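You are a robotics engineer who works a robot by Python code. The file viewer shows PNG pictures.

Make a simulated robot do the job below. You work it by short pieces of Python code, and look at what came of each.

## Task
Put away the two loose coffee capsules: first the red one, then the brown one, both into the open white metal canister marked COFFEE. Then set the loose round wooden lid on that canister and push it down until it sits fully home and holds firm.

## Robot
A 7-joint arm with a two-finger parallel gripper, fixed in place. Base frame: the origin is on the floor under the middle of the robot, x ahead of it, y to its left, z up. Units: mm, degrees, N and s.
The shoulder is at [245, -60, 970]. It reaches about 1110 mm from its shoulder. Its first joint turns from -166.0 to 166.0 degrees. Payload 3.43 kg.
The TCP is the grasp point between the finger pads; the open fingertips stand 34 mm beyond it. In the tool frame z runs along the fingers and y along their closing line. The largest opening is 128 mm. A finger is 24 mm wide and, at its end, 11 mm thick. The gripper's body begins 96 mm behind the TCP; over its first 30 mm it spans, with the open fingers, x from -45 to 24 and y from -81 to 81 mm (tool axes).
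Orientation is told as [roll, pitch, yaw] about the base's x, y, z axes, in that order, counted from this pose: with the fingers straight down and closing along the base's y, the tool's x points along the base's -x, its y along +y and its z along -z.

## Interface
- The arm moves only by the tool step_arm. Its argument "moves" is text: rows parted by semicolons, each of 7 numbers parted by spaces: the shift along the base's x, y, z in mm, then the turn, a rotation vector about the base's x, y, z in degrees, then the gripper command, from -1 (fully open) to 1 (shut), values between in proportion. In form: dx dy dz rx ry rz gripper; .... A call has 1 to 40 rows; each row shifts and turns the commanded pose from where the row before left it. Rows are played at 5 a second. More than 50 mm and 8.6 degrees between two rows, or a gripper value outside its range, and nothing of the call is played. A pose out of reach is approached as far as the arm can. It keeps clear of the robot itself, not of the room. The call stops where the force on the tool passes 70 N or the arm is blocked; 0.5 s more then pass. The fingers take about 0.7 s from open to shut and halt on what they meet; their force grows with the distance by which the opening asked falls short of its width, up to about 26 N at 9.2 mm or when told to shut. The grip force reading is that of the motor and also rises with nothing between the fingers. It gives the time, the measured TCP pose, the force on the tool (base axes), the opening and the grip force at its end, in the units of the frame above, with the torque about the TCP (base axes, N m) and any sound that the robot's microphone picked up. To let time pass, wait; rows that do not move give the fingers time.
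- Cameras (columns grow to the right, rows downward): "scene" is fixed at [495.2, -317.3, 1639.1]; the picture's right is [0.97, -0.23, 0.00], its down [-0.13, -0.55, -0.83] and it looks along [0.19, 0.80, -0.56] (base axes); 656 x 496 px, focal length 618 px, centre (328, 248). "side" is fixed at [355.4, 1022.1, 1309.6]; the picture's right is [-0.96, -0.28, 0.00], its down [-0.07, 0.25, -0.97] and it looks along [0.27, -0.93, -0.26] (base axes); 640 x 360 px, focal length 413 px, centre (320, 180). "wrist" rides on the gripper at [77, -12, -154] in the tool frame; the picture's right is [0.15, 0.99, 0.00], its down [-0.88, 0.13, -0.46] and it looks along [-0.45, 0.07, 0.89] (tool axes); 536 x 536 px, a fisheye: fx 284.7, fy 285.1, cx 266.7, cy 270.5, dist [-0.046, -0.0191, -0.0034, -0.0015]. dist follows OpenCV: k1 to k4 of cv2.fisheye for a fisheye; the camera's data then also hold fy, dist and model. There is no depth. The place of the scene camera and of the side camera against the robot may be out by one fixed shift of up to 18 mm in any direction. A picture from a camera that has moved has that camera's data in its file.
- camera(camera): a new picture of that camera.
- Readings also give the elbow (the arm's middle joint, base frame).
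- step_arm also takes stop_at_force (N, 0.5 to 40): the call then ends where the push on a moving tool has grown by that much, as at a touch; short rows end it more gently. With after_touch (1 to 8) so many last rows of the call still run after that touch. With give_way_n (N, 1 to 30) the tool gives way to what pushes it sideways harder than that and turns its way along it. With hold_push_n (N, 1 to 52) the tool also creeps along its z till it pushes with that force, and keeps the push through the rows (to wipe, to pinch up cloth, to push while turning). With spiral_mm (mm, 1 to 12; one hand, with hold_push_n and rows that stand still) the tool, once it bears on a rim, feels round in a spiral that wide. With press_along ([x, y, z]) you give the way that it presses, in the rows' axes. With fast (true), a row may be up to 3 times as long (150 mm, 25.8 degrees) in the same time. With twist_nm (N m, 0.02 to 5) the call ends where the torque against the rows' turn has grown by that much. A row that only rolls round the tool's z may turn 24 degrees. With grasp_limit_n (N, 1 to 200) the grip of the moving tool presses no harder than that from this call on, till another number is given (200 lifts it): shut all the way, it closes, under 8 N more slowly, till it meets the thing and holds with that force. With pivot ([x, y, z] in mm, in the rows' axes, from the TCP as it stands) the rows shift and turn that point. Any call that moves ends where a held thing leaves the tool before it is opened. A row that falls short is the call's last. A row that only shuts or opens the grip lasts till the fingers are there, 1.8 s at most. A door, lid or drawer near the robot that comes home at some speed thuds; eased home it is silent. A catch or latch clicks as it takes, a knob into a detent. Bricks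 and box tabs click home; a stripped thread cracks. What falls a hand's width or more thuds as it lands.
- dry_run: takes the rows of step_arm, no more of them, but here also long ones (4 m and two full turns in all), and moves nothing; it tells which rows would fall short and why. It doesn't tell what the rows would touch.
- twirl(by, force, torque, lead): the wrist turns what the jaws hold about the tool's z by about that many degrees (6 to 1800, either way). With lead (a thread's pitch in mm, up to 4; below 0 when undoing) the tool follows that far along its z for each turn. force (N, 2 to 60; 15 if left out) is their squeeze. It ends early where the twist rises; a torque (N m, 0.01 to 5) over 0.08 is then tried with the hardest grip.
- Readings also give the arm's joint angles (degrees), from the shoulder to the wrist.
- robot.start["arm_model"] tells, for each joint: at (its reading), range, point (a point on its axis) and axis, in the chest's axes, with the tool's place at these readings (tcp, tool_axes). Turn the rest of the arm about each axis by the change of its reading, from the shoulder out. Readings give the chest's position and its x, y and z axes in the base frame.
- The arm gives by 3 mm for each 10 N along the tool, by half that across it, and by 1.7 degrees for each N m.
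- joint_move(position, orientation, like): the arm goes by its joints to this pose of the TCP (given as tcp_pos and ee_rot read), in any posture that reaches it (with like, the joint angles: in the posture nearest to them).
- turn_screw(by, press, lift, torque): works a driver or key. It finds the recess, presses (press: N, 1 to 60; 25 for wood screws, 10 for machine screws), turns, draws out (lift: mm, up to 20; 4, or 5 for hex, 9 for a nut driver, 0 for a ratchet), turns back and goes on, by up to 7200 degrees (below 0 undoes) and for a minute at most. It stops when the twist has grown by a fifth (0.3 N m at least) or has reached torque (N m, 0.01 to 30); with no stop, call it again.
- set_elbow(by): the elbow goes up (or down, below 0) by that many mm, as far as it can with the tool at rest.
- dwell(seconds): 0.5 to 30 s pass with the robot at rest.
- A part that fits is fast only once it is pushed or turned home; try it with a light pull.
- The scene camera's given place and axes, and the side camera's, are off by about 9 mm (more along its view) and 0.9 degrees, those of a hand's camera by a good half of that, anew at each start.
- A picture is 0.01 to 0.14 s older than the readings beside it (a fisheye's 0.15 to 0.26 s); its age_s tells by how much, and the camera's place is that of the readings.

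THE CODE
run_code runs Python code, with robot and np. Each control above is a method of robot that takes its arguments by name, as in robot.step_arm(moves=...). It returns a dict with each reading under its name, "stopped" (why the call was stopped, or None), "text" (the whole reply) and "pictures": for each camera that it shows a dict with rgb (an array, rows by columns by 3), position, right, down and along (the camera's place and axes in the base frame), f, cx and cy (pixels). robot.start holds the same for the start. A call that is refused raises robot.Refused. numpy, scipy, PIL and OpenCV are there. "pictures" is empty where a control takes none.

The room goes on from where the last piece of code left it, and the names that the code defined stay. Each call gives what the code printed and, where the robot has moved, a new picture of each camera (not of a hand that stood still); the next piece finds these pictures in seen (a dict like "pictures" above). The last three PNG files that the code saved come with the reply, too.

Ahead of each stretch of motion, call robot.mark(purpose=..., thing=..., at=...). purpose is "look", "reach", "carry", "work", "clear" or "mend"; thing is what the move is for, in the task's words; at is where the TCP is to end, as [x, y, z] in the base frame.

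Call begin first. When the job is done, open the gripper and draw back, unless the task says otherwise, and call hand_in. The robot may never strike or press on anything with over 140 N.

Request:
begin()

```text
The code runs in /workdir/runs/start0.
t: 0.0
tcp_pos: [422.4, 396.2, 1283.7]
ee_rot: [0.1, 0.1, 0.0]
force: [-0.6, 0.4, 0.3]
ft_torque: [0.0, 0.0, -0.01]
width: 128.4
grip_force: 0.1
joint angles: [-80.4, 6.9, -10.4, 71.4, 3.2, 101.5, 66.9]
elbow: [268.0, 30.6, 1417.1]
chest position: [259.3, 0.3, 966.5]
chest axes: [[0.9999, 0.0002, -0.0137], [-0.0002, 1.0, 0.0], [0.0137, 0.0, 0.9999]]
at 0 s; pictures: scene, wrist, side
```

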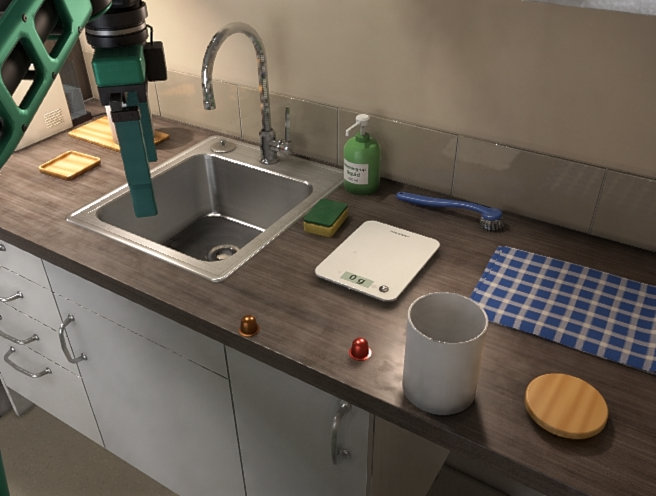

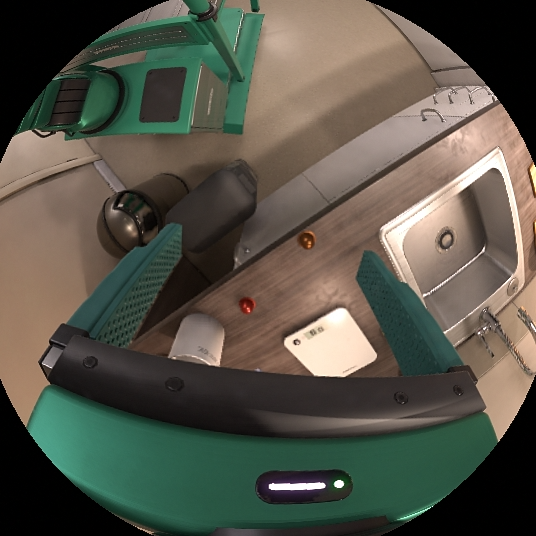

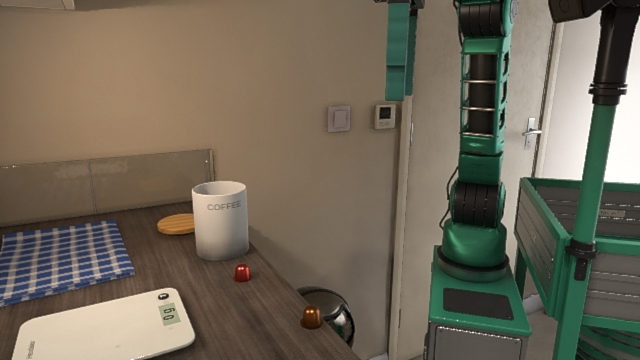

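```python
from PIL import Image
import cv2
S=robot.start
for k,v in S.items():
    if k!='pictures': print(k,v)
for k,p in S['pictures'].items():
    print(k,{a:b for a,b in p.items() if a!='rgb'})
def crop(p,x0,y0,x1,y1,s,name):
    im=Image.fromarray(p['rgb']).crop((x0,y0,x1,y1)).resize(((x1-x0)*s,(y1-y0)*s),Image.BICUBIC)
    im.save(name)
P=S['pictures']
crop(P['scene'],220,270,620,450,3,'a.png')
crop(P['side'],140,160,350,340,5,'b.png')
crop(P['wrist'],150,210,340,380,5,'c.png')
```

```text
stopped None
text t: 0.0
tcp_pos: [422.4, 396.2, 1283.7]
ee_rot: [0.1, 0.1, 0.0]
force: [-0.6, 0.4, 0.3]
ft_torque: [0.0, 0.0, -0.01]
width: 128.4
grip_force: 0.1
joint angles: [-80.4, 6.9, -10.4, 71.4, 3.2, 101.5, 66.9]
elbow: [268.0, 30.6, 1417.1]
chest position: [259.3, 0.3, 966.5]
chest axes: [[0.9999, 0.0002, -0.0137], [-0.0002, 1.0, 0.0], [0.0137, 0.0, 0.9999]]
t 0.0
tcp_pos [422.4, 396.2, 1283.7]
ee_rot [0.1, 0.1, 0.0]
force [-0.6, 0.4, 0.3]
ft_torque [0.0, 0.0, -0.01]
width 128.4
grip_force 0.1
joint angles [-80.4, 6.9, -10.4, 71.4, 3.2, 101.5, 66.9]
elbow [268.0, 30.6, 1417.1]
chest position [259.3, 0.3, 966.5]
chest axes [[0.9999, 0.0002, -0.0137], [-0.0002, 1.0, 0.0], [0.0137, 0.0, 0.9999]]
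arm_model {'at': [-80.38, 6.86, -10.4, 71.43, 3.25, 101.51, 66.88], 'range': [[-164.0, 164.0], [-84.0, 118.0], [-147.0, 147.0], [2.0, 147.0], [-84.0, 84.0], [-115.0, 115.0], [-172.0, 172.0]], 'point': [[-11.2, -60.0, -146.5], [-13.3, -60.0, 3.5], [-12.4, -43.9, 139.2], [3.8, 32.2, 451.4], [103.5, 317.6, 558.4], [136.3, 395.3, 576.6], [138.0, 395.4, 506.7]], 'axis': [[0.0137, 0.0, -0.9999], [-0.9858, 0.1671, -0.0135], [0.0064, 0.1177, 0.993], [-0.9394, 0.3411, -0.0344], [0.1031, 0.1854, -0.9772], [-0.9194, 0.3928, -0.0225], [0.0252, 0.0019, -0.9997]], 'slides': [False, False, False, False, False, False, False], 'tcp': [142.6, 395.7, 325.7], 'tool_axes': [[-0.9997, 0.0001, -0.0252], [0.0, 1.0, 0.0019], [0.0252, 0.0019, -0.9997]]}
scene {'position': array([ 495.2, -317.3, 1639.1]), 'right': array([ 0.9734, -0.2293,  0.    ]), 'down': array([-0.1294, -0.5493, -0.8255]), 'along': array([ 0.1893,  0.8035, -0.5644]), 'f': 617.7, 'cx': 328.0, 'cy': 248.0, 'age_s': 0.032}
wrist {'position': array([ 344.9,  382.9, 1438.7]), 'right': array([-0.1474,  0.9891,  0.0022]), 'down': array([0.8813, 0.1303, 0.4544]), 'along': array([ 0.4492,  0.0689, -0.8908]), 'f': 284.7, 'cx': 266.7, 'cy': 270.5, 'fy': 285.1, 'dist': array([-0.046 , -0.0191, -0.0034, -0.0015]), 'model': 'fisheye', 'age_s': 0.246}
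side {'position': array([ 355.4, 1022.1, 1309.6]), 'right': array([-0.9598, -0.2808,  0.    ]), 'down': array([-0.0726,  0.2481, -0.966 ]), 'along': array([ 0.2713, -0.9271, -0.2585]), 'f': 413.1, 'cx': 320.0, 'cy': 180.0, 'age_s': 0.029}
at 0 s; pictures: a.png, b.png, c.png
```

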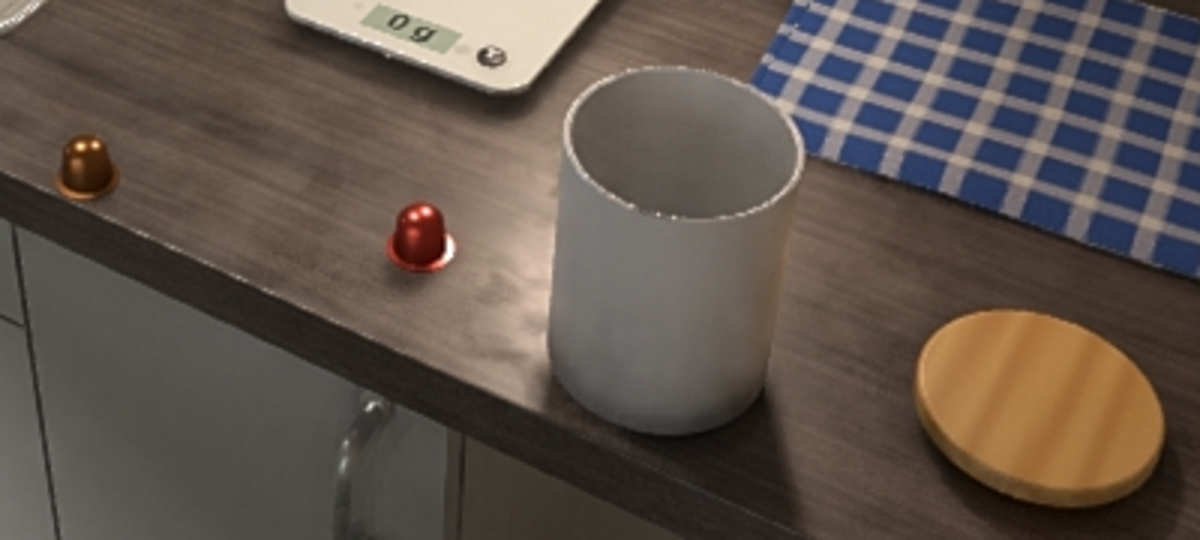

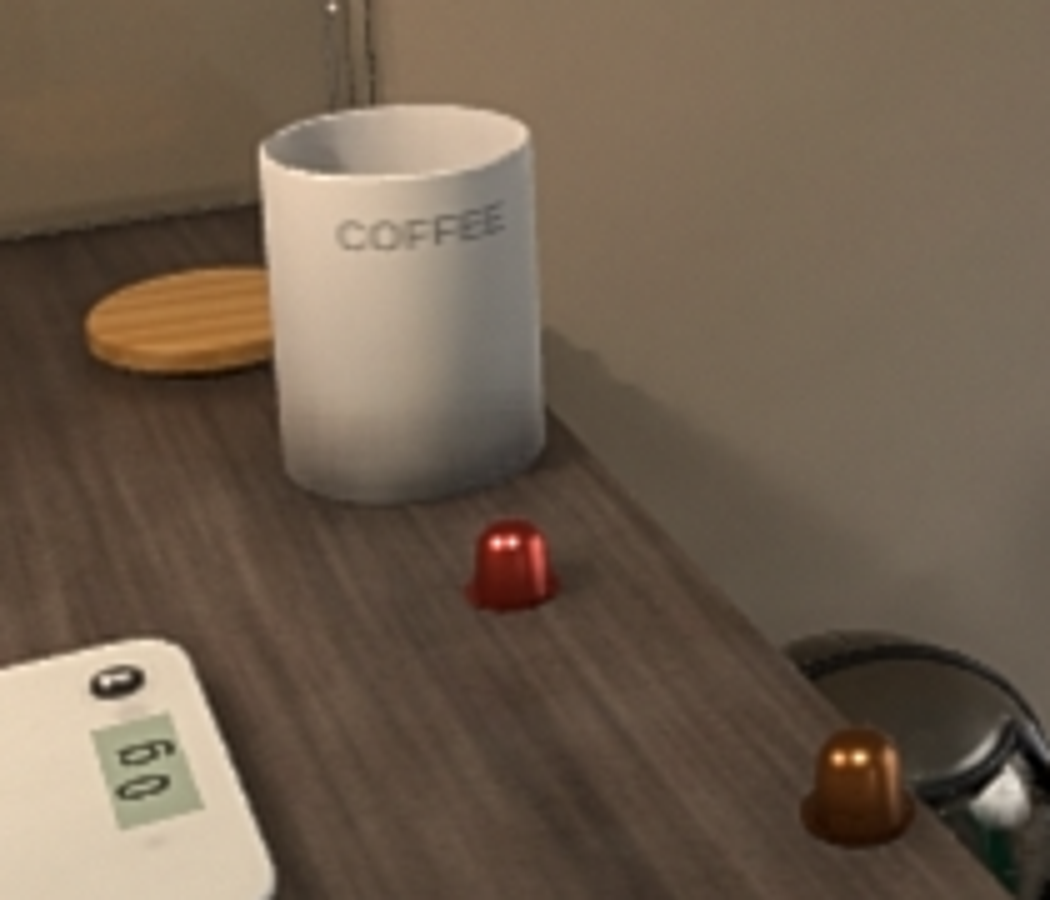

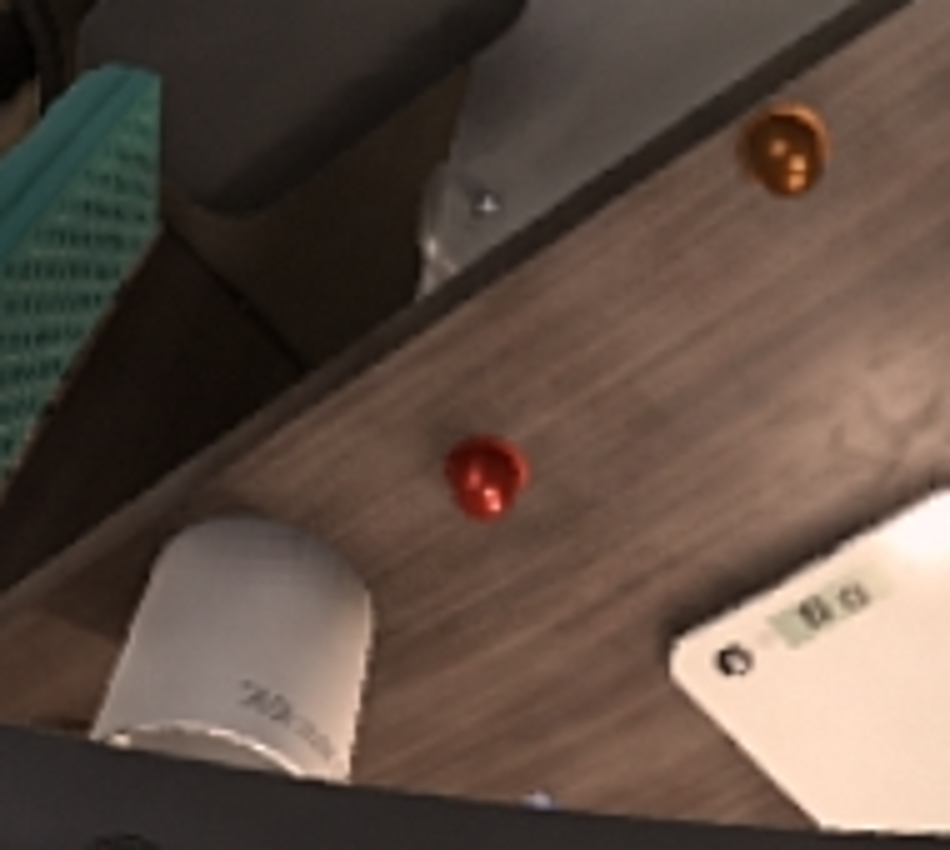

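```python
from scipy.optimize import least_squares
from scipy.spatial.transform import Rotation as Rot
def ray(p,u,v):
    if p.get('model')=='fisheye':
        K=np.array([[p['f'],0,p['cx']],[0,p['fy'],p['cy']],[0,0,1.]])
        x,y=cv2.fisheye.undistortPoints(np.array([[[u,v]]],float),K,np.array(p['dist'],float))[0,0]
    else:
        x=(u-p['cx'])/p['f'];y=(v-p['cy'])/p['f']
    d=x*np.array(p['right'])+y*np.array(p['down'])+np.array(p['along'])
    return np.array(p['position'],float),d/np.linalg.norm(d)
def proj(p,X):
    X=np.atleast_2d(X)-p['position']
    c=np.c_[X@p['right'],X@p['down'],X@p['along']]
    if p.get('model')=='fisheye':
        r=np.hypot(c[:,0],c[:,1]);th=np.arctan2(r,c[:,2]);k=p['dist']
        td=th*(1+k[0]*th**2+k[1]*th**4+k[2]*th**6+k[3]*th**8)
        return np.c_[p['cx']+p['f']*td*c[:,0]/r,p['cy']+p['fy']*td*c[:,1]/r]
    return np.c_[p['cx']+p['f']*c[:,0]/c[:,2],p['cy']+p['f']*c[:,1]/c[:,2]]
def tri(rs):
    A=np.zeros((3,3));b=np.zeros(3)
    for o,d in rs:
        M=np.eye(3)-np.outer(d,d);A+=M;b+=M@o
    X=np.linalg.solve(A,b)
    return X,[np.round(np.linalg.norm(np.cross(X-o,d)),1) for o,d in rs]
def onz(p,u,v,z):
    o,d=ray(p,u,v);return o+d*(z-o[2])/d[2]
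sc=lambda x,y:(220+x/3,270+y/3)
sd=lambda x,y:(140+x/5,160+y/5)
wr=lambda x,y:(150+x/5,210+y/5)
obs={'red':(sc(421,246),sd(513,590),wr(487,471)),'brown':(sc(87,175),sd(857,812),wr(785,146))}
for k,o in obs.items():
    rs=[ray(P[c],*q) for c,q in zip(['scene','side','wrist'],o)]
    print(k,tri(rs),tri(rs[:2]),tri(rs[1:]),tri(rs[::2]))
print('rim',tri([ray(P['scene'],*sc(684,141)),ray(P['side'],*sd(395,141))]))
print('lid',tri([ray(P['scene'],*sc(1041,398)),ray(P['side'],*sd(215,311))]))
```

```text
red (array([701.3369586 , 388.18873889, 926.47686462]), [np.float64(14.6), np.float64(7.9), np.float64(10.6)]) (array([705.68851992, 381.32574361, 929.82442312]), [np.float64(9.7), np.float64(9.7)]) (array([688.25470895, 393.32515835, 932.72936725]), [np.float64(1.9), np.float64(1.9)]) (array([711.31109823, 396.58827034, 912.36131777]), [np.float64(10.0), np.float64(10.0)])
brown (array([532.44066449, 487.25509818, 928.11192744]), [np.float64(13.5), np.float64(6.5), np.float64(8.3)]) (array([536.62181161, 483.22080353, 929.43451559]), [np.float64(9.5), np.float64(9.5)]) (array([524.10296772, 488.7470423 , 931.73594197]), [np.float64(1.3), np.float64(1.3)]) (array([537.95720945, 495.10330395, 916.4811571 ]), [np.float64(9.7), np.float64(9.7)])
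rim (array([ 801.42389843,  278.47521174, 1071.94331544]), [np.float64(7.5), np.float64(7.5)])
lid (array([961.34097154, 192.46302714, 948.68971321]), [np.float64(9.8), np.float64(9.8)])
at 0 s; pictures: none, as the robot has not moved
```

```python
crop(P['scene'],70,0,200,230,5,'a.png')
crop(P['side'],350,0,450,120,8,'b.png')
crop(P['wrist'],30,190,510,430,3,'c.png')
tcp=np.array(S['tcp_pos'])
for c in P:
    pts=[tcp+[sx*12,sy*64.2,-34] for sy in(-1,1) for sx in(-1,1)]+[tcp+[sx*12,sy*75.2,-34] for sy in(-1,1) for sx in(-1,1)]
    print(c,np.round(proj(P[c],np.array(pts)),1).tolist())
```

```text
scene [[130.9, 227.4], [151.9, 224.9], [133.5, 177.4], [151.9, 175.4], [130.7, 232.3], [151.9, 229.8], [133.7, 173.6], [151.9, 171.8]]
wrist [[182.2, 221.8], [181.1, 252.2], [356.2, 246.2], [348.0, 274.5], [168.0, 220.3], [167.5, 250.5], [369.2, 248.5], [360.6, 276.3]]
side [[406.9, 107.7], [392.0, 107.3], [398.7, 115.9], [380.7, 115.4], [407.5, 107.1], [392.8, 106.7], [397.8, 116.8], [379.5, 116.2]]
at 0 s; pictures: a.png, b.png, c.png
```

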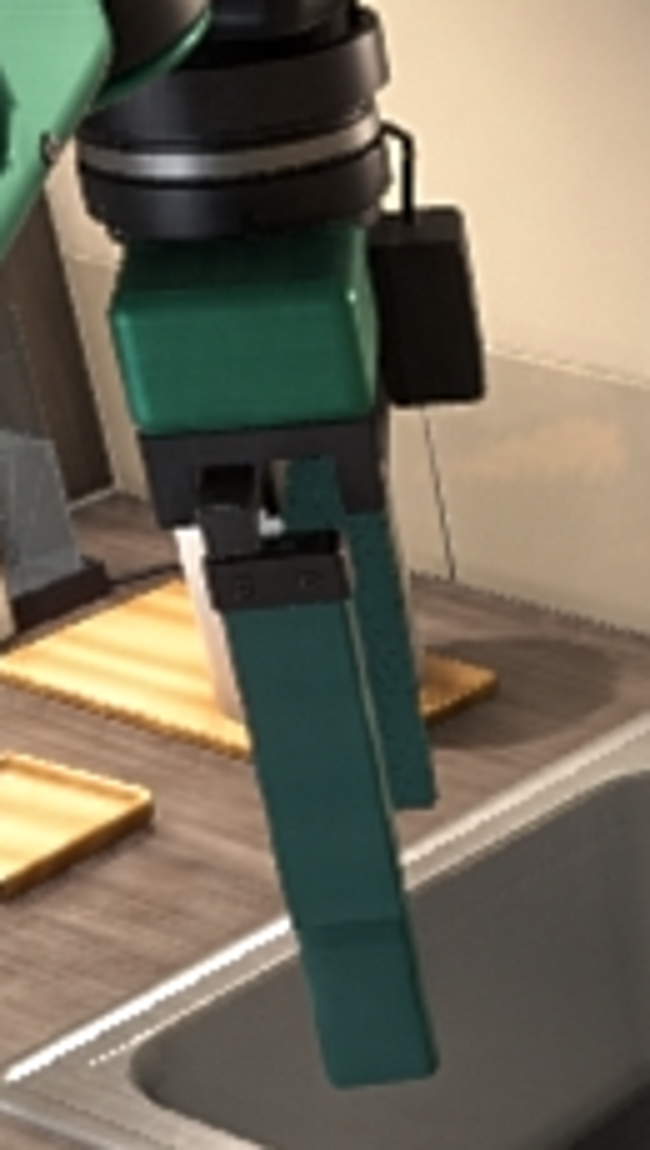

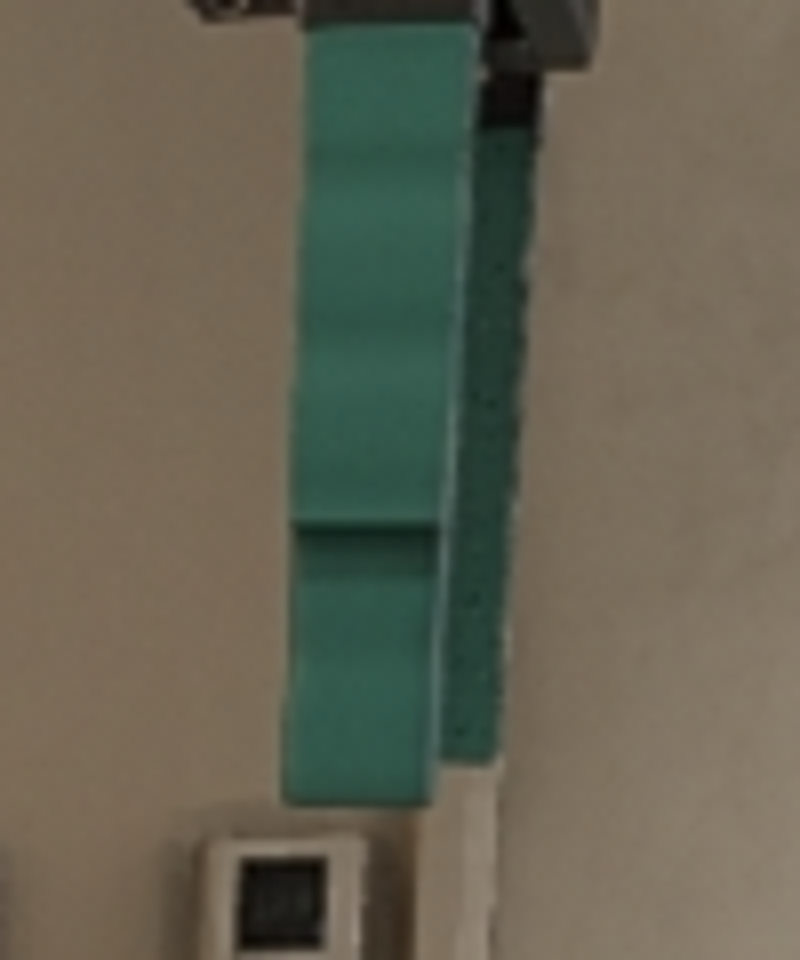

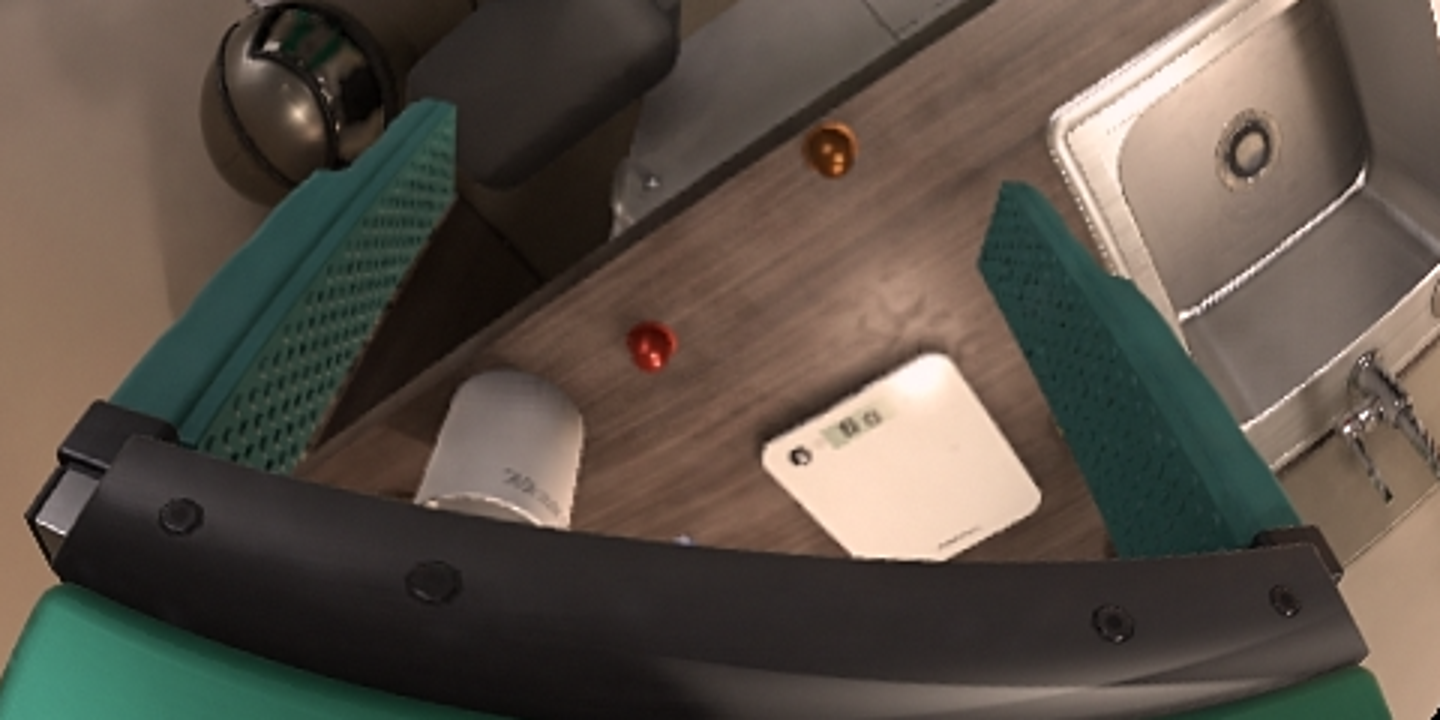

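```python
def tile(items,name,s=10,h=20):
    ims=[]
    for p,u,v in items:
        u=int(u);v=int(v)
        im=Image.fromarray(p['rgb']).crop((u-h,v-h,u+h,v+h)).resize((2*h*s,2*h*s),Image.BICUBIC);ims.append(im);print('tile origin',u-h,v-h)
    n=len(ims);cols=min(n,3);rows=(n+cols-1)//cols
    W=Image.new('RGB',(cols*2*h*s,rows*2*h*s))
    for i,im in enumerate(ims): W.paste(im,((i%cols)*2*h*s,(i//cols)*2*h*s))
    W.save(name)
tile([(P['scene'],360,350),(P['side'],242,274),(P['wrist'],247,305),(P['scene'],249,326),(P['side'],311,318),(P['wrist'],307,240),(P['scene'],375,285),(P['side'],166,305),(P['wrist'],305,335)],'a.png')
```

```text
tile origin 340 330
tile origin 222 254
tile origin 227 285
tile origin 229 306
tile origin 291 298
tile origin 287 220
tile origin 355 265
tile origin 146 285
tile origin 285 315
at 0 s; pictures: a.png
```

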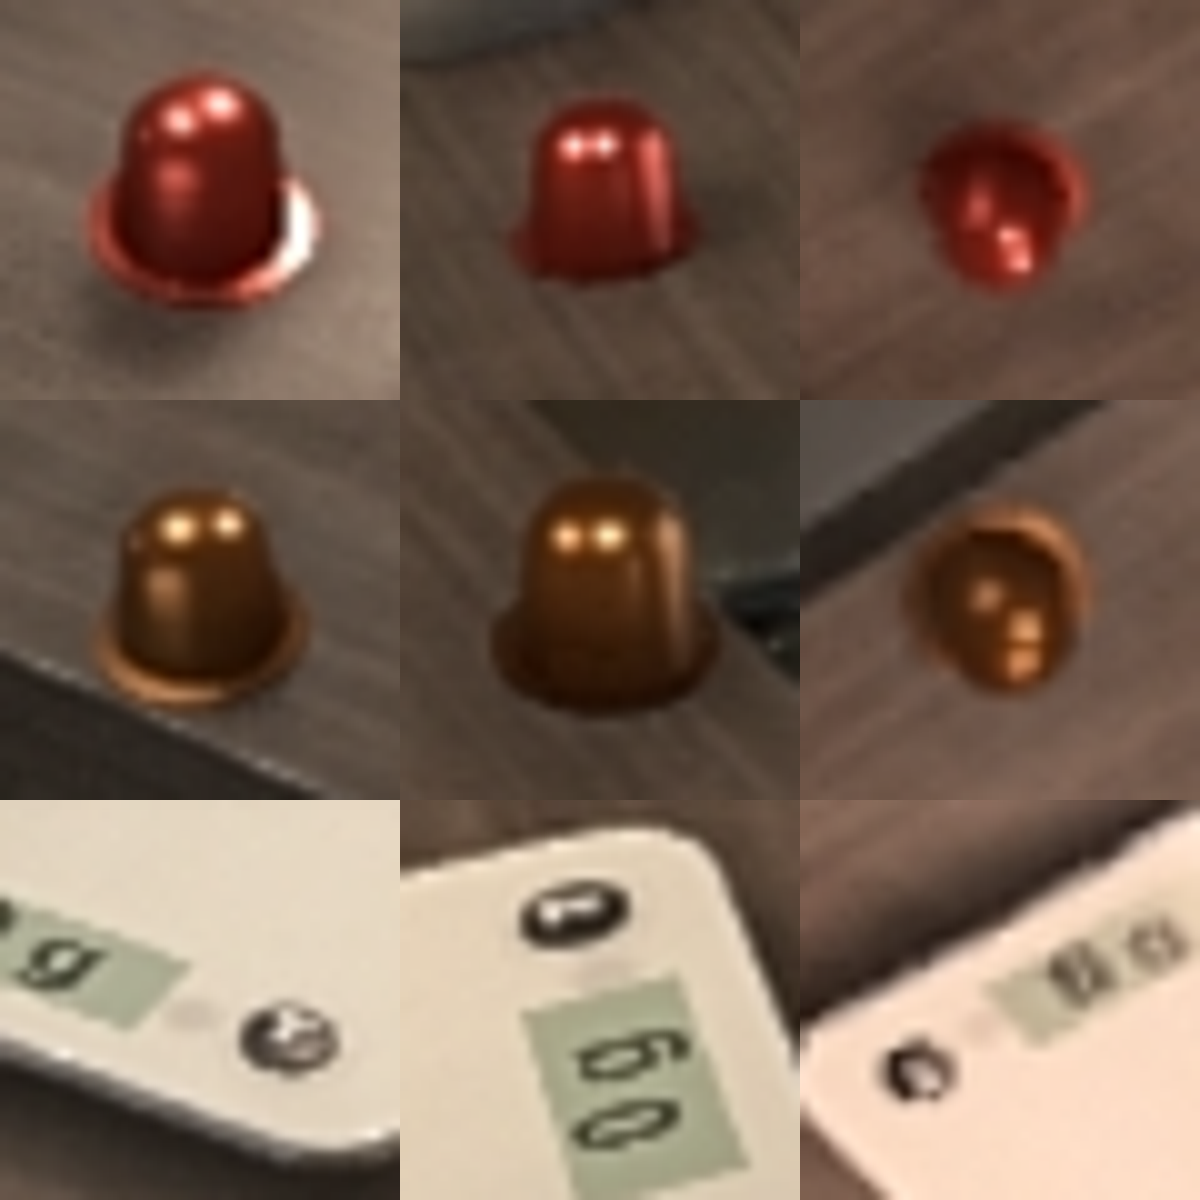

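```python
R0=np.diag([-1.,1,-1])
def Rtool(rpy): return Rot.from_euler('xyz',rpy,degrees=True).as_matrix()@R0
views={}
def addview(name,cam,p,r): views[name]=dict(cam=cam,p=p,tcp=np.array(r['tcp_pos'],float),R=Rtool(r['ee_rot']),w=r['width'])
for c in P: addview(c+'0',c,P[c],S)
def corr(p,cam,x):
    i={'scene':0,'side':6,'wrist':12}[cam]
    A=np.array([p['right'],p['down'],p['along']],float).T
    q=dict(p);q['position']=np.array(p['position'])+A@x[i:i+3]+(x[18:21] if cam!='wrist' else 0)
    B=A@Rot.from_rotvec(np.radians(x[i+3:i+6])).as_matrix()
    q['right'],q['down'],q['along']=B.T
    return q
sig=np.array([4,4,7,.5,.5,.5]*2+[2.5,2.5,4,.3,.3,.3]+[9,9,9])
pts={'red':[('scene0',360.4,352.7),('side0',242.5,277.7),('wrist0',247.4,304.2)],
'brown':[('scene0',249.3,329.6),('side0',311.5,322.5),('wrist0',307,239.3)],
'btn':[('scene0',383.9,289),('side0',163.5,296.4),('wrist0',296.8,342.2)],
'lA':[('scene0',374,281.6),('side0',158.2,306.2),('wrist0',307.8,339.8)],
'lB':[('scene0',368,288.2),('side0',173.8,302.3),('wrist0',303.5,333.6)],
'drain':[('scene0',223.5,252.5),('wrist0',445.3,240.3)]}
# finger obs: view, tool-x, side, outer?, u, v
fing=[('wrist0',12,-1,0,182,224.7),('wrist0',-12,-1,0,182,254),('wrist0',12,1,0,364.3,250.3),('wrist0',-12,1,0,356,278.3),
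('scene0',12,-1,8,136.4,217.6),('scene0',-12,-1,8,157.6,215.2),('scene0',-12,1,0,157.2,161),
('side0',-12,1,8,385.4,100.6),('side0',12,1,8,404,100.6),('side0',12,-1,0,412.1,95.6)]
def bundle(verbose=True):
    names=list(pts)
    X0=[tri([ray(views[v]['p'],a,b) for v,a,b in pts[n]])[0] for n in names]
    def res(z):
        x=z[:21];X=z[21:].reshape(-1,3);C={k:corr(v['p'],v['cam'],x) for k,v in views.items()}
        r=[x/sig]
        for n,Xi in zip(names,X):
            for v,a,b in pts[n]: r.append((proj(C[v],Xi)[0]-[a,b])/0.5)
        for v,tx,s,o,a,b in fing:
            V=views[v];Xi=V['tcp']+V['R']@[tx,s*(V['w']/2+o),34]
            r.append((proj(C[v],Xi)[0]-[a,b])/1.2)
        r.append([(X[0,2]-X[1,2])/0.3])
        return np.concatenate(r)
    o=least_squares(res,np.r_[np.zeros(21),np.ravel(X0)])
    cov=np.linalg.inv(o.jac.T@o.jac);sd_=np.sqrt(np.diag(cov))
    if verbose:
        print('cost',o.cost,'n',len(o.fun));print(np.round(o.x[:21],2))
        for i,n in enumerate(names): print(n,np.round(o.x[21+3*i:24+3*i],1),np.round(sd_[21+3*i:24+3*i],1))
        print(np.round(o.fun[21:],1))
    return o.x[:21],{n:o.x[21+3*i:24+3*i] for i,n in enumerate(names)}
cx_,XX=bundle()
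crop(P['scene'],395,285,495,420,8,'a.png')
crop(P['side'],150,175,260,270,10,'b.png')
crop(P['scene'],515,365,620,450,10,'c.png')
```

```text
cost 12.551537546468733 n 76
[-1.720e+00  1.400e-01  8.400e-01 -5.500e-01 -6.300e-01  2.300e-01
 -1.830e+00  2.570e+00  2.160e+00 -2.500e-01 -2.700e-01 -2.800e-01
 -2.600e+00 -3.300e+00  8.090e+00 -1.400e-01 -1.400e-01  1.000e-02
  6.000e-01  5.260e+00 -1.483e+01]
red [701.3 389.5 906.1] [2.6 2.1 3.1]
brown [531.6 487.9 906.1] [1.6 1.9 3.1]
btn [779.8 516.5 925.3] [3.1 2.4 3.3]
lA [769.8 542.4 924.4] [3.  2.5 3.3]
lB [752.8 526.4 924.7] [2.9 2.4 3.3]
drain [511.2 948.  753.3] [ 3.2 11.4 10.8]
[-0.4  0.1 -0.4 -0.1 -0.2  0.  -0.1 -0.5 -0.   0.3 -0.7 -0.1 -0.1  0.1
 -0.1 -0.1  0.  -0.1  0.9  0.   0.6 -0.1  1.  -0.2 -0.2 -0.1  0.1  0.2
 -0.3  0.3 -0.4  0.3  0.1  0.6  0.8 -0.9  0.   1.1 -0.4 -0.9 -0.8  0.
 -0.2 -0.2  0.  -0.3  0.2  0.8 -0.1 -0.1 -0.3  0.3 -0.1 -0.6 -0. ]
at 0 s; pictures: a.png, b.png, c.png
```

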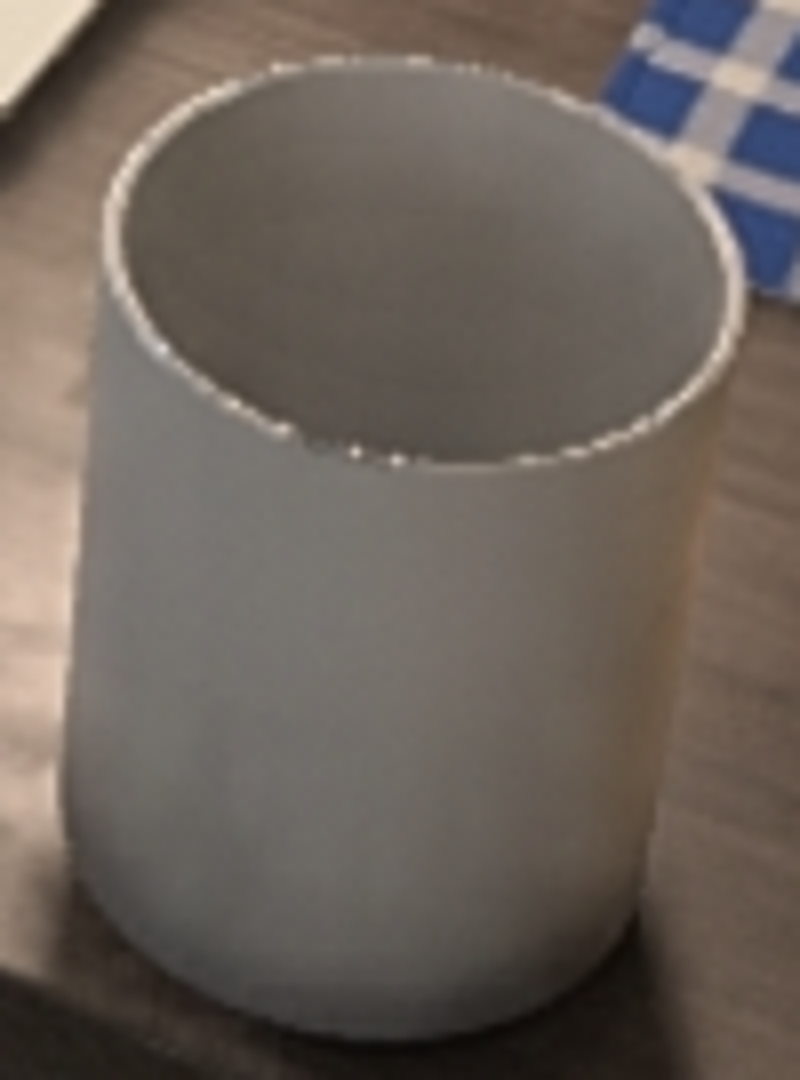

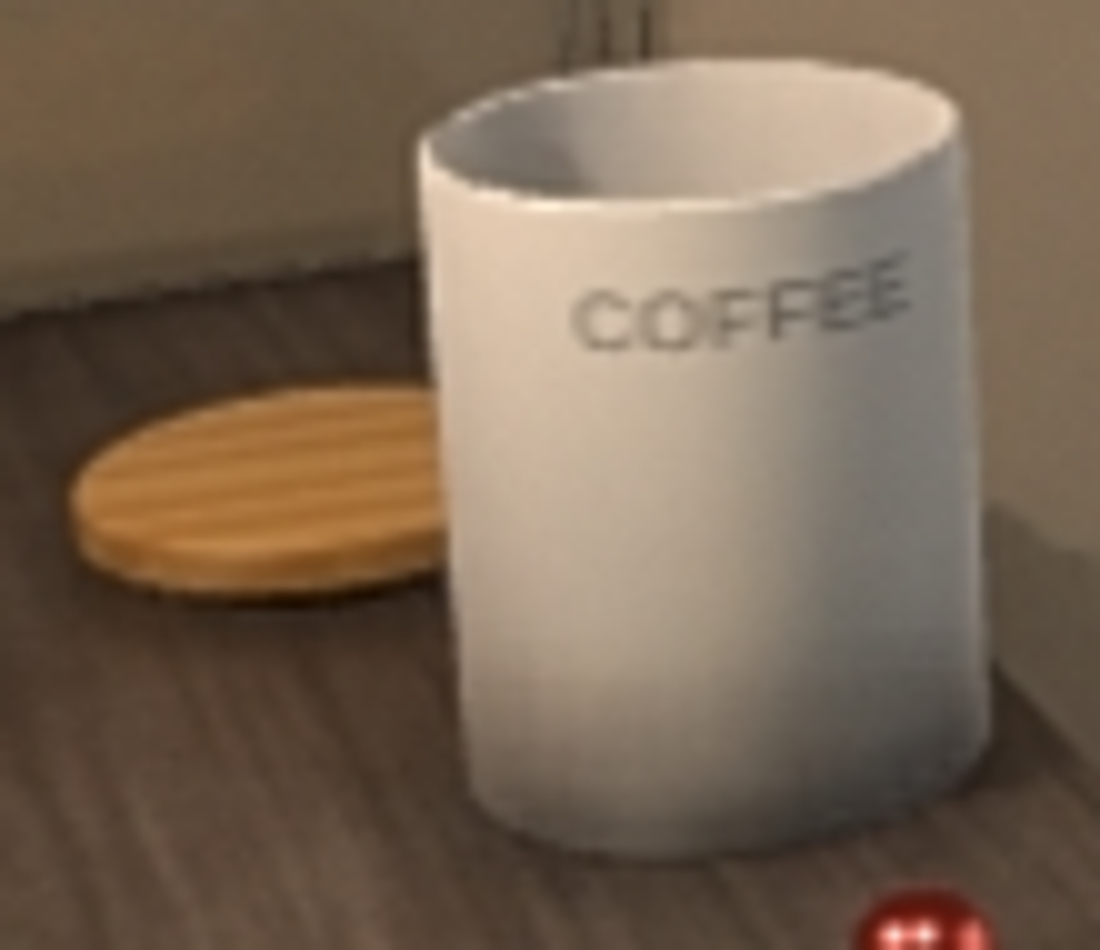

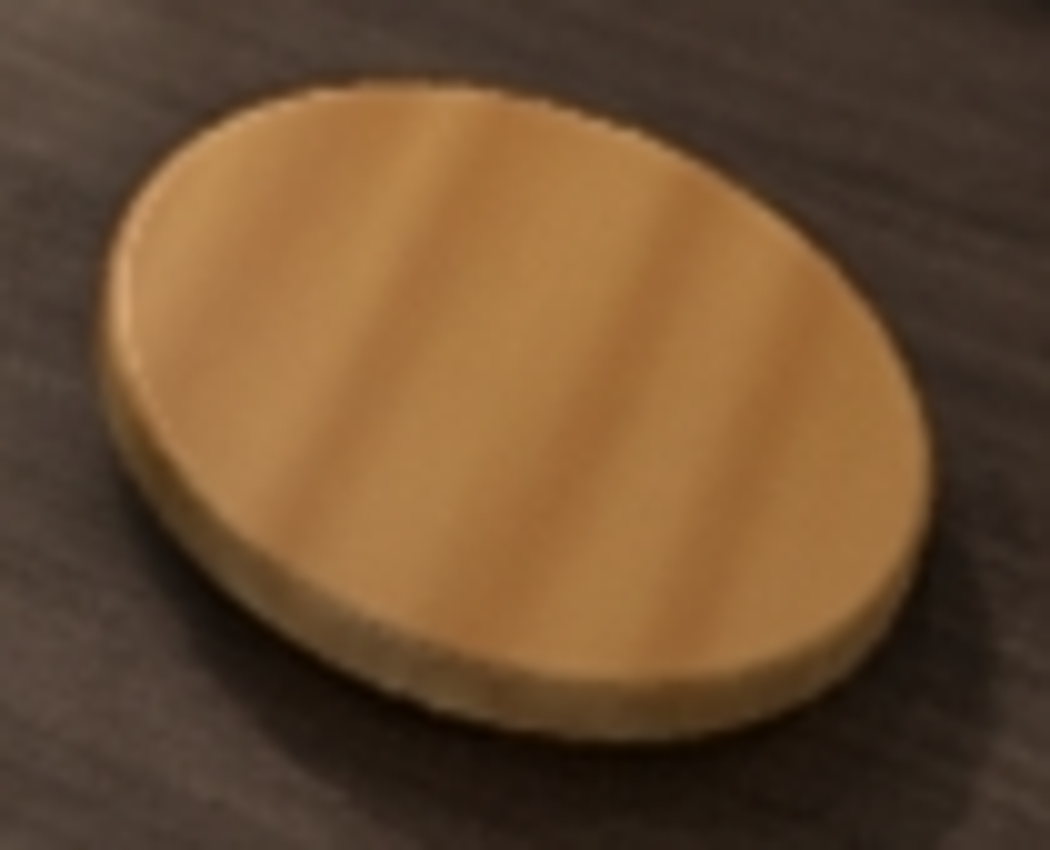

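```python
def cv(v,x=None): return corr(views[v]['p'],views[v]['cam'],cx_ if x is None else x)
def circ(c,r,n=360):
    t=np.linspace(0,2*np.pi,n,endpoint=False);return np.c_[c[0]+r*np.cos(t),c[1]+r*np.sin(t),np.full(n,c[2])]
def circ_res(C,c,r,uv):
    # signed pixel distance of points to the projected circle
    out=[]
    for u,v in uv:
        X=onz(C,u,v,c[2]);d=X[:2]-c[:2];n=d/np.linalg.norm(d)
        Y=np.r_[c[:2]+r*n,c[2]];T=np.r_[-n[1],n[0],0]
        a,b=proj(C,np.array([Y,Y+T*0.1]));t=(b-a)/np.linalg.norm(b-a)
        e=np.array([u,v])-a;out.append(e[0]*t[1]-e[1]*t[0])
    return np.array(out)
def fitcirc(ob,c0,r0,fixz=None):
    def f(z):
        c=np.r_[z[:2],z[2] if fixz is None else fixz]
        return np.concatenate([circ_res(cv(v),c,z[3],uv) for v,uv in ob.items()]+[[1e-4*(z[2]-c0[2])]])
    o=least_squares(f,np.r_[c0,r0]);return np.round(o.x,1),np.round(np.std(o.fun),2)
T=lambda L,x0,y0,s:[(x0+a/s,y0+b/s) for a,b in L]
rim={'scene0':T([(112,230),(135,160),(200,102),(280,70),(415,62),(560,99),(660,155),(722,235),(736,295),(715,360),(660,415),(575,453),(470,468),(356,452),(235,404),(160,349),(122,285)],395,285,8),
'side0':T([(425,155),(470,113),(540,87),(640,68),(750,62),(860,70),(930,93),(955,122),(915,160),(830,191),(700,206),(560,205),(470,186)],150,175,10)}
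print('rim',fitcirc(rim,[805,285,1050],55))
foot={'scene0':T([(80,880),(150,955),(250,1015),(380,1040),(500,1025),(590,975),(635,915)],395,285,8),'side0':T([(480,805),(550,843),(650,860),(780,848),(900,812),(975,765)],150,175,10)}
print('foot',fitcirc(foot,[805,285,905],55))
lidtop={'scene0':T([(115,290),(150,190),(250,115),(400,83),(560,108),(700,170),(820,265),(905,380),(930,480),(890,580),(790,650),(640,680),(480,660),(330,595),(210,500),(140,400)],515,365,10),
'side0':T([(75,495),(120,447),(220,405),(340,383),(430,385),(130,540),(250,556),(400,540)],150,175,10)}
print('lidtop',fitcirc(lidtop,[965,195,928],55))
lidbot={'scene0':T([(125,450),(210,570),(330,665),(480,725),(640,745),(790,710),(890,630)],515,365,10),'side0':T([(85,548),(140,583),(250,597),(400,580)],150,175,10)}
print('lidbot',fitcirc(lidbot,[965,195,918],55))
# capsule size
for v,n,w in[('scene0','red',23.2),('side0','red',19.3),('side0','brown',23),('scene0','brown',21.5)]:
    C=cv(v);print(n,'flange d',w*((XX[n]-C['position'])@C['along'])/C['f'], proj(C,XX[n]+[0,0,28]))
```

```text
rim (array([ 798.1,  291.5, 1047.6,   53.7]), np.float64(0.28))
foot (array([798.5, 290.4, 907.9,  55.8]), np.float64(0.21))
lidtop (array([960.9, 206.2, 923.3,  55.7]), np.float64(0.39))
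lidbot (array([961. , 204.5, 911.6,  55.7]), np.float64(0.28))
red flange d 37.86808979913454 [[360.56588986 340.16601584]]
red flange d 36.670554500372766 [[241.59925562 264.208823  ]]
brown flange d 36.0299567142199 [[311.45794147 306.867176  ]]
brown flange d 36.78953592060797 [[247.89688635 316.95591624]]
at 0 s; pictures: none, as the robot has not moved
```

```python
last=S
def g(w): return float(np.clip(1-2*w/128,-1,1))
def show(r):
    print({k:r[k] for k in ['t','tcp_pos','ee_rot','force','ft_torque','width','grip_force','joint angles','stopped'] if k in r})
    extra=[l for l in r['text'].split('\n') if not l.startswith(('t:','tcp_pos','ee_rot','force:','ft_torque','width','grip_force','joint angles','elbow','chest'))]
    if extra: print(extra)
def chaikin(W,rad):
    # polyline with rounded corners
    W=[np.array(w,float) for w in W];out=[W[0]]
    for i in range(1,len(W)-1):
        a,b,c=W[i-1],W[i],W[i+1];r=rad[i-1] if np.ndim(rad) else rad
        r1=min(r,np.linalg.norm(b-a)*(1 if i==1 else .5));r2=min(r,np.linalg.norm(c-b)*(1 if i==len(W)-2 else .5))
        p=b+(a-b)/np.linalg.norm(a-b)*r1;q=b+(c-b)/np.linalg.norm(c-b)*r2
        for t in np.linspace(0,1,20): out.append((1-t)**2*p+2*t*(1-t)*b+t*t*q)
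    out.append(W[-1]);return np.array(out)
def plan(W,rpy,w0,w1,vmax=36,rad=40,turn=(0,1),grip=(0,1),n=None,start=None):
    p0=np.array(last['tcp_pos'],float) if start is None else np.array(start,float)
    L=chaikin([p0]+list(W),rad);s=np.r_[0,np.cumsum(np.linalg.norm(np.diff(L,axis=0),axis=1))]
    Ra=Rot.from_euler('xyz',last['ee_rot'],degrees=True);rv=(Rot.from_euler('xyz',rpy,degrees=True)*Ra.inv()).as_rotvec(degrees=True)
    if n is None: n=max(2,int(np.ceil(s[-1]/vmax*1.35)),int(np.ceil(np.linalg.norm(rv)/(turn[1]-turn[0])/7*1.35)))
    t=(np.arange(n)+.5)/n;v=np.minimum(1,np.minimum(t,1-t)/.25);u=np.r_[0,np.cumsum(v)]/v.sum()
    Q=np.c_[[np.interp(u*s[-1],s,L[:,k]) for k in range(3)]].T
    a=np.clip((u-turn[0])/(turn[1]-turn[0]),0,1);b=np.clip((u-grip[0])/(grip[1]-grip[0]),0,1)
    rows=[]
    for i in range(n):
        d=Q[i+1]-Q[i];r=rv*(a[i+1]-a[i]);w=w0+(w1-w0)*b[i+1]
        rows.append(' '.join('%.2f'%x for x in np.r_[d,r])+' %.3f'%g(w))
    return rows,Q
def go(rows,**k):
    global last
    last=robot.step_arm(moves='; '.join(rows),**k);show(last);return last
tgt=[701.3,389.5,1005]
rows,Q=plan([[701.3,389.5,1075],tgt],[0,0,-45],128,60,rad=70,turn=(0,.85),grip=(0.1,.8))
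print(len(rows),np.round(Q).tolist())
print(robot.dry_run(moves='; '.join(rows))['text'])
robot.mark(purpose='reach',thing='red coffee capsule',at=[701.3,389.5,943])
r=go(rows)
```

```text
16 [[422.0, 396.0, 1284.0], [426.0, 396.0, 1281.0], [436.0, 396.0, 1274.0], [453.0, 395.0, 1261.0], [477.0, 395.0, 1243.0], [504.0, 394.0, 1223.0], [531.0, 394.0, 1202.0], [559.0, 393.0, 1182.0], [586.0, 392.0, 1161.0], [613.0, 392.0, 1141.0], [640.0, 391.0, 1121.0], [666.0, 390.0, 1098.0], [686.0, 390.0, 1071.0], [697.0, 390.0, 1043.0], [700.0, 390.0, 1022.0], [701.0, 390.0, 1009.0], [701.0, 390.0, 1005.0]]
every row is in reach
{'t': 4.3, 'tcp_pos': [700.5, 387.5, 1007.4], 'ee_rot': [0.2, 0.0, -45.1], 'force': [-0.5, -0.4, -0.3], 'ft_torque': [-0.02, -0.01, 0.0], 'width': 60.2, 'grip_force': 0.1, 'joint angles': [-36.7, 26.3, 17.6, 83.7, 23.8, 68.8, 75.3], 'stopped': None}
["joints allow a turn about the tool's z of: [130.0, -310.0]"]
at 4 s; pictures: scene, wrist, side
```

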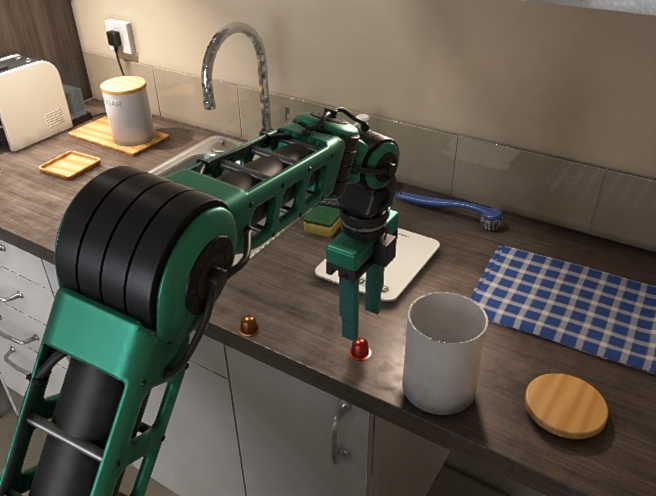

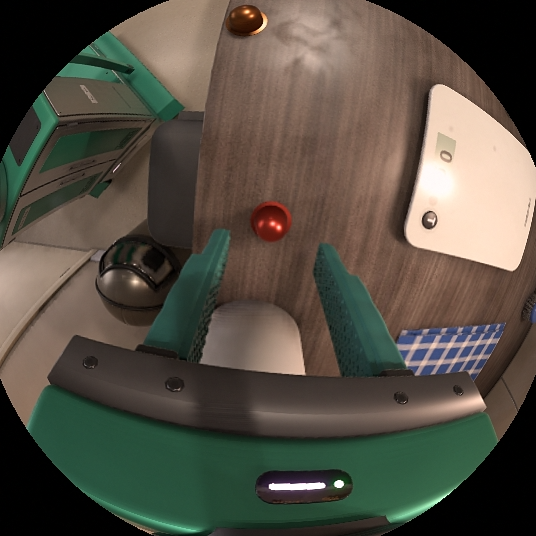

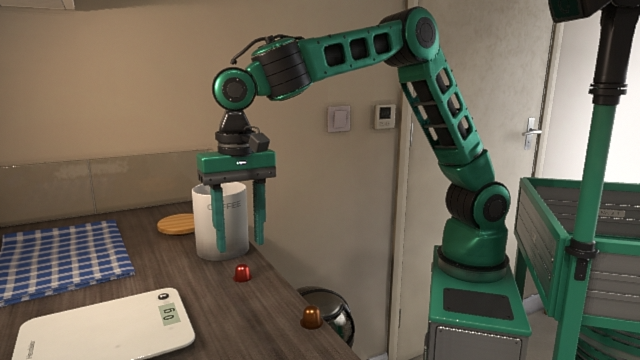

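```python
for c in seen: addview(c+'1',c,seen[c],last)
print(seen['wrist']['position'],seen['wrist']['age_s'])
for n in ['red','brown','btn','lA','lB']: print(n,proj(cv('wrist1'),XX[n]))
W=seen['wrist']
tile([(W,271,221),(W,247,21),(W,430,218),(W,222,245),(W,322,258),(W,446,150)],'a.png',s=8,h=25)
tile([(seen['scene'],362,322),(seen['side'],240,238)],'b.png',s=10,h=32)
```

```text
[ 635.6  433.2 1160.5] 0.242
red [[273.92009424 222.13178302]]
brown [[247.86686186  22.92358479]]
btn [[430.19008156 221.19012187]]
lA [[444.65181537 199.08914676]]
lB [[427.24689609 192.31077662]]
tile origin 246 196
tile origin 222 -4
tile origin 405 193
tile origin 197 220
tile origin 297 233
tile origin 421 125
tile origin 330 290
tile origin 208 206
at 4 s; pictures: a.png, b.png
```

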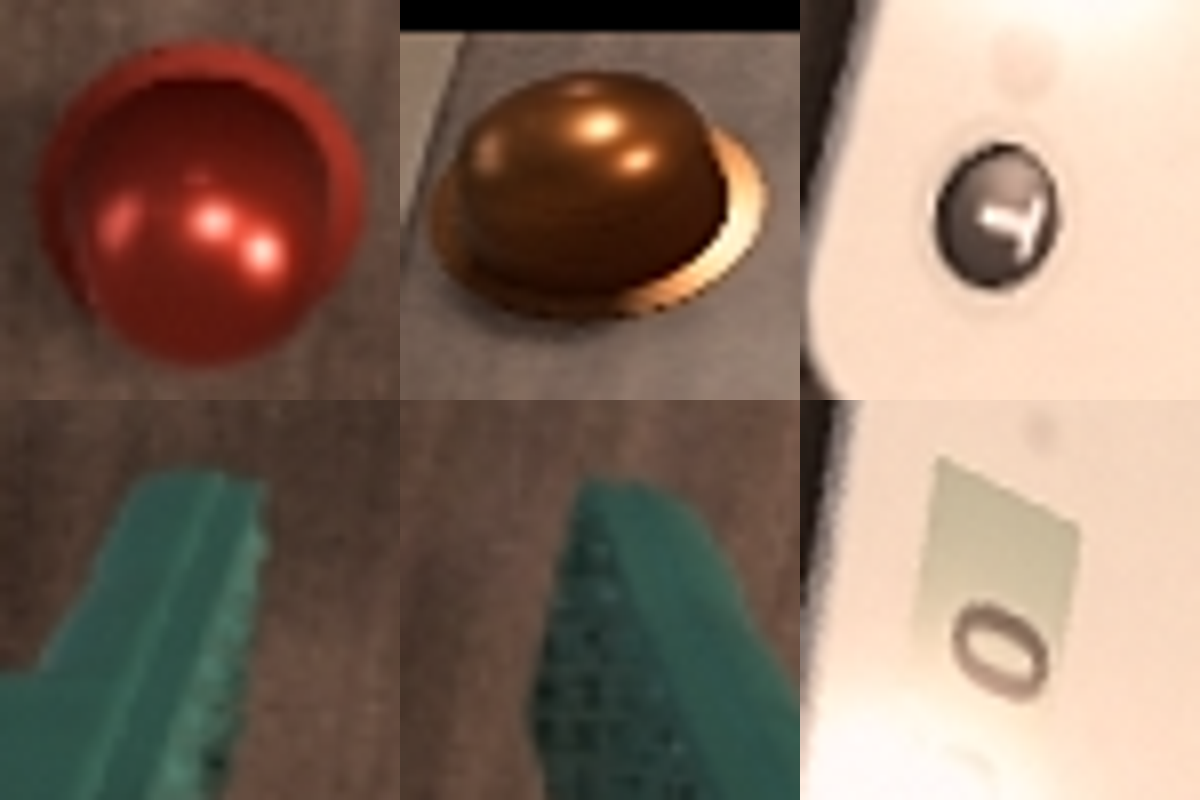

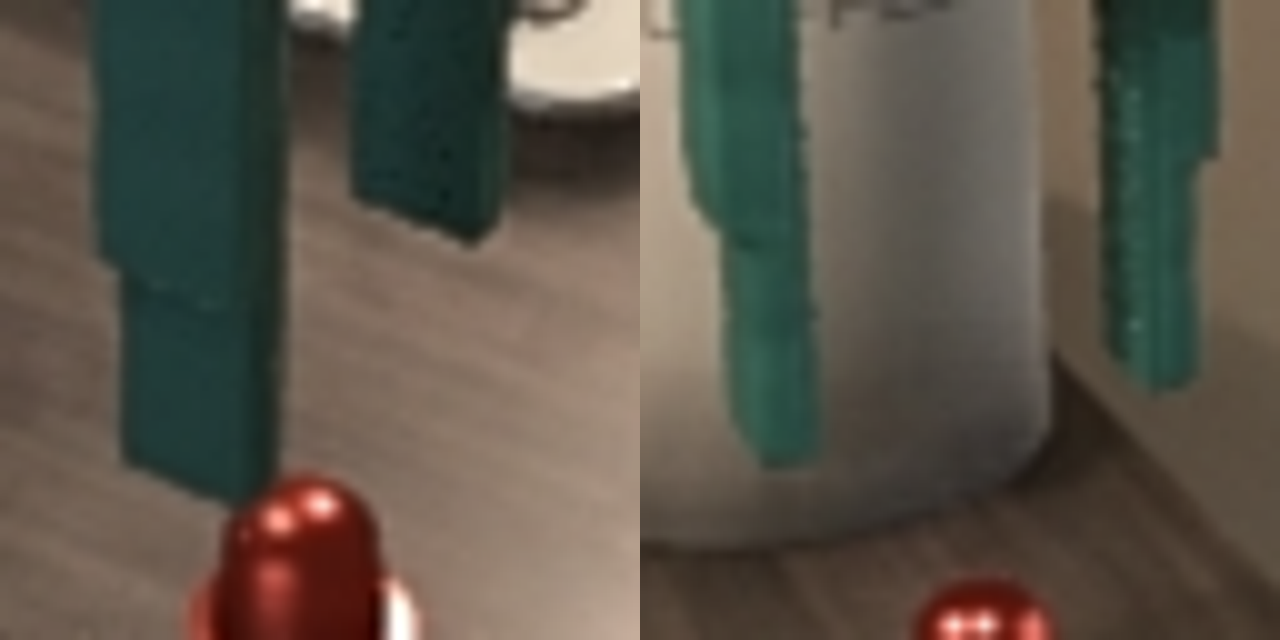

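```python
pts['red'].append(('wrist1',271.25,221.5));pts['brown'].append(('wrist1',246.9,22.5));pts['btn'].append(('wrist1',429.6,220.1))
fing+=[('wrist1',12,-1,0,230.4,230.3),('wrist1',12,1,0,319.8,242.8),('wrist1',-12,1,0,312.9,271.8),
('scene1',12,-1,8,342.3,336.2),('scene1',12,1,0,365.2,309.5),('scene1',-12,1,0,377.5,314.5),('side1',12,1,0,225.8,252.5),('side1',12,-1,0,258.5,245.2)]
cx_,XX=bundle()
print('rim',fitcirc(rim,[805,285,1050],55));print('foot',fitcirc(foot,[805,285,905],55));print('lidtop',fitcirc(lidtop,[965,195,928],55));print('lidbot',fitcirc(lidbot,[965,195,918],55))
C=cv('wrist1');q=proj(C,circ(XX['red'],18.5));print(q.min(0),q.max(0))
```

```text
cost 17.390464225545482 n 98
[ -2.36   0.14   3.64  -0.44  -0.71   0.28  -2.15   2.08   5.13  -0.08
  -0.1   -0.23  -2.31  -2.8    7.66  -0.07  -0.2    0.05   1.43   4.99
 -16.36]
red [699.  388.5 908.7] [0.6 0.5 1.1]
brown [531.1 487.4 908.6] [0.7 0.7 1. ]
btn [777.2 515.4 928.1] [1.  0.8 1.3]
lA [767.4 541.  927.2] [1.1 1.  1.4]
lB [750.5 525.1 927.5] [1.  1.  1.4]
drain [509.8 942.4 759.6] [2.4 7.5 7.3]
[-0.6  0.6 -0.  -0.  -0.6 -0.3  0.6  0.1  0.4 -0.8 -0.2  0.5 -0.6  0.4
 -0.5 -0.4 -0.3 -0.  -0.2 -0.   0.1 -0.2 -0.1  0.2  0.9  0.   0.5 -0.1
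  1.  -0.2 -0.2 -0.1  0.   0.2 -0.3  0.3 -0.4  0.3  0.1  0.6  0.9 -1.1
  0.1  0.8 -0.6 -1.2 -1.  -0.3 -0.3 -0.1 -0.  -0.3  0.2  0.9 -0.1 -0.1
 -0.3  0.3 -0.2 -0.4  1.  -0.  -0.2 -0.3 -0.5  1.2  0.4 -1.2 -0.4  0.3
  0.4  0.4  0.3 -0.9 -0.4 -0.2  0.2]
rim (array([ 795.5,  290.8, 1049.5,   53.3]), np.float64(0.29))
foot (array([795.8, 289.9, 910.8,  55.3]), np.float64(0.22))
lidtop (array([956.5, 205.9, 926.7,  55.3]), np.float64(0.4))
lidbot (array([956.7, 204.3, 914.9,  55.2]), np.float64(0.27))
[250.86468749 201.59240098] [292.16244142 240.76389321]
at 4 s; pictures: none, as the robot has not moved
```

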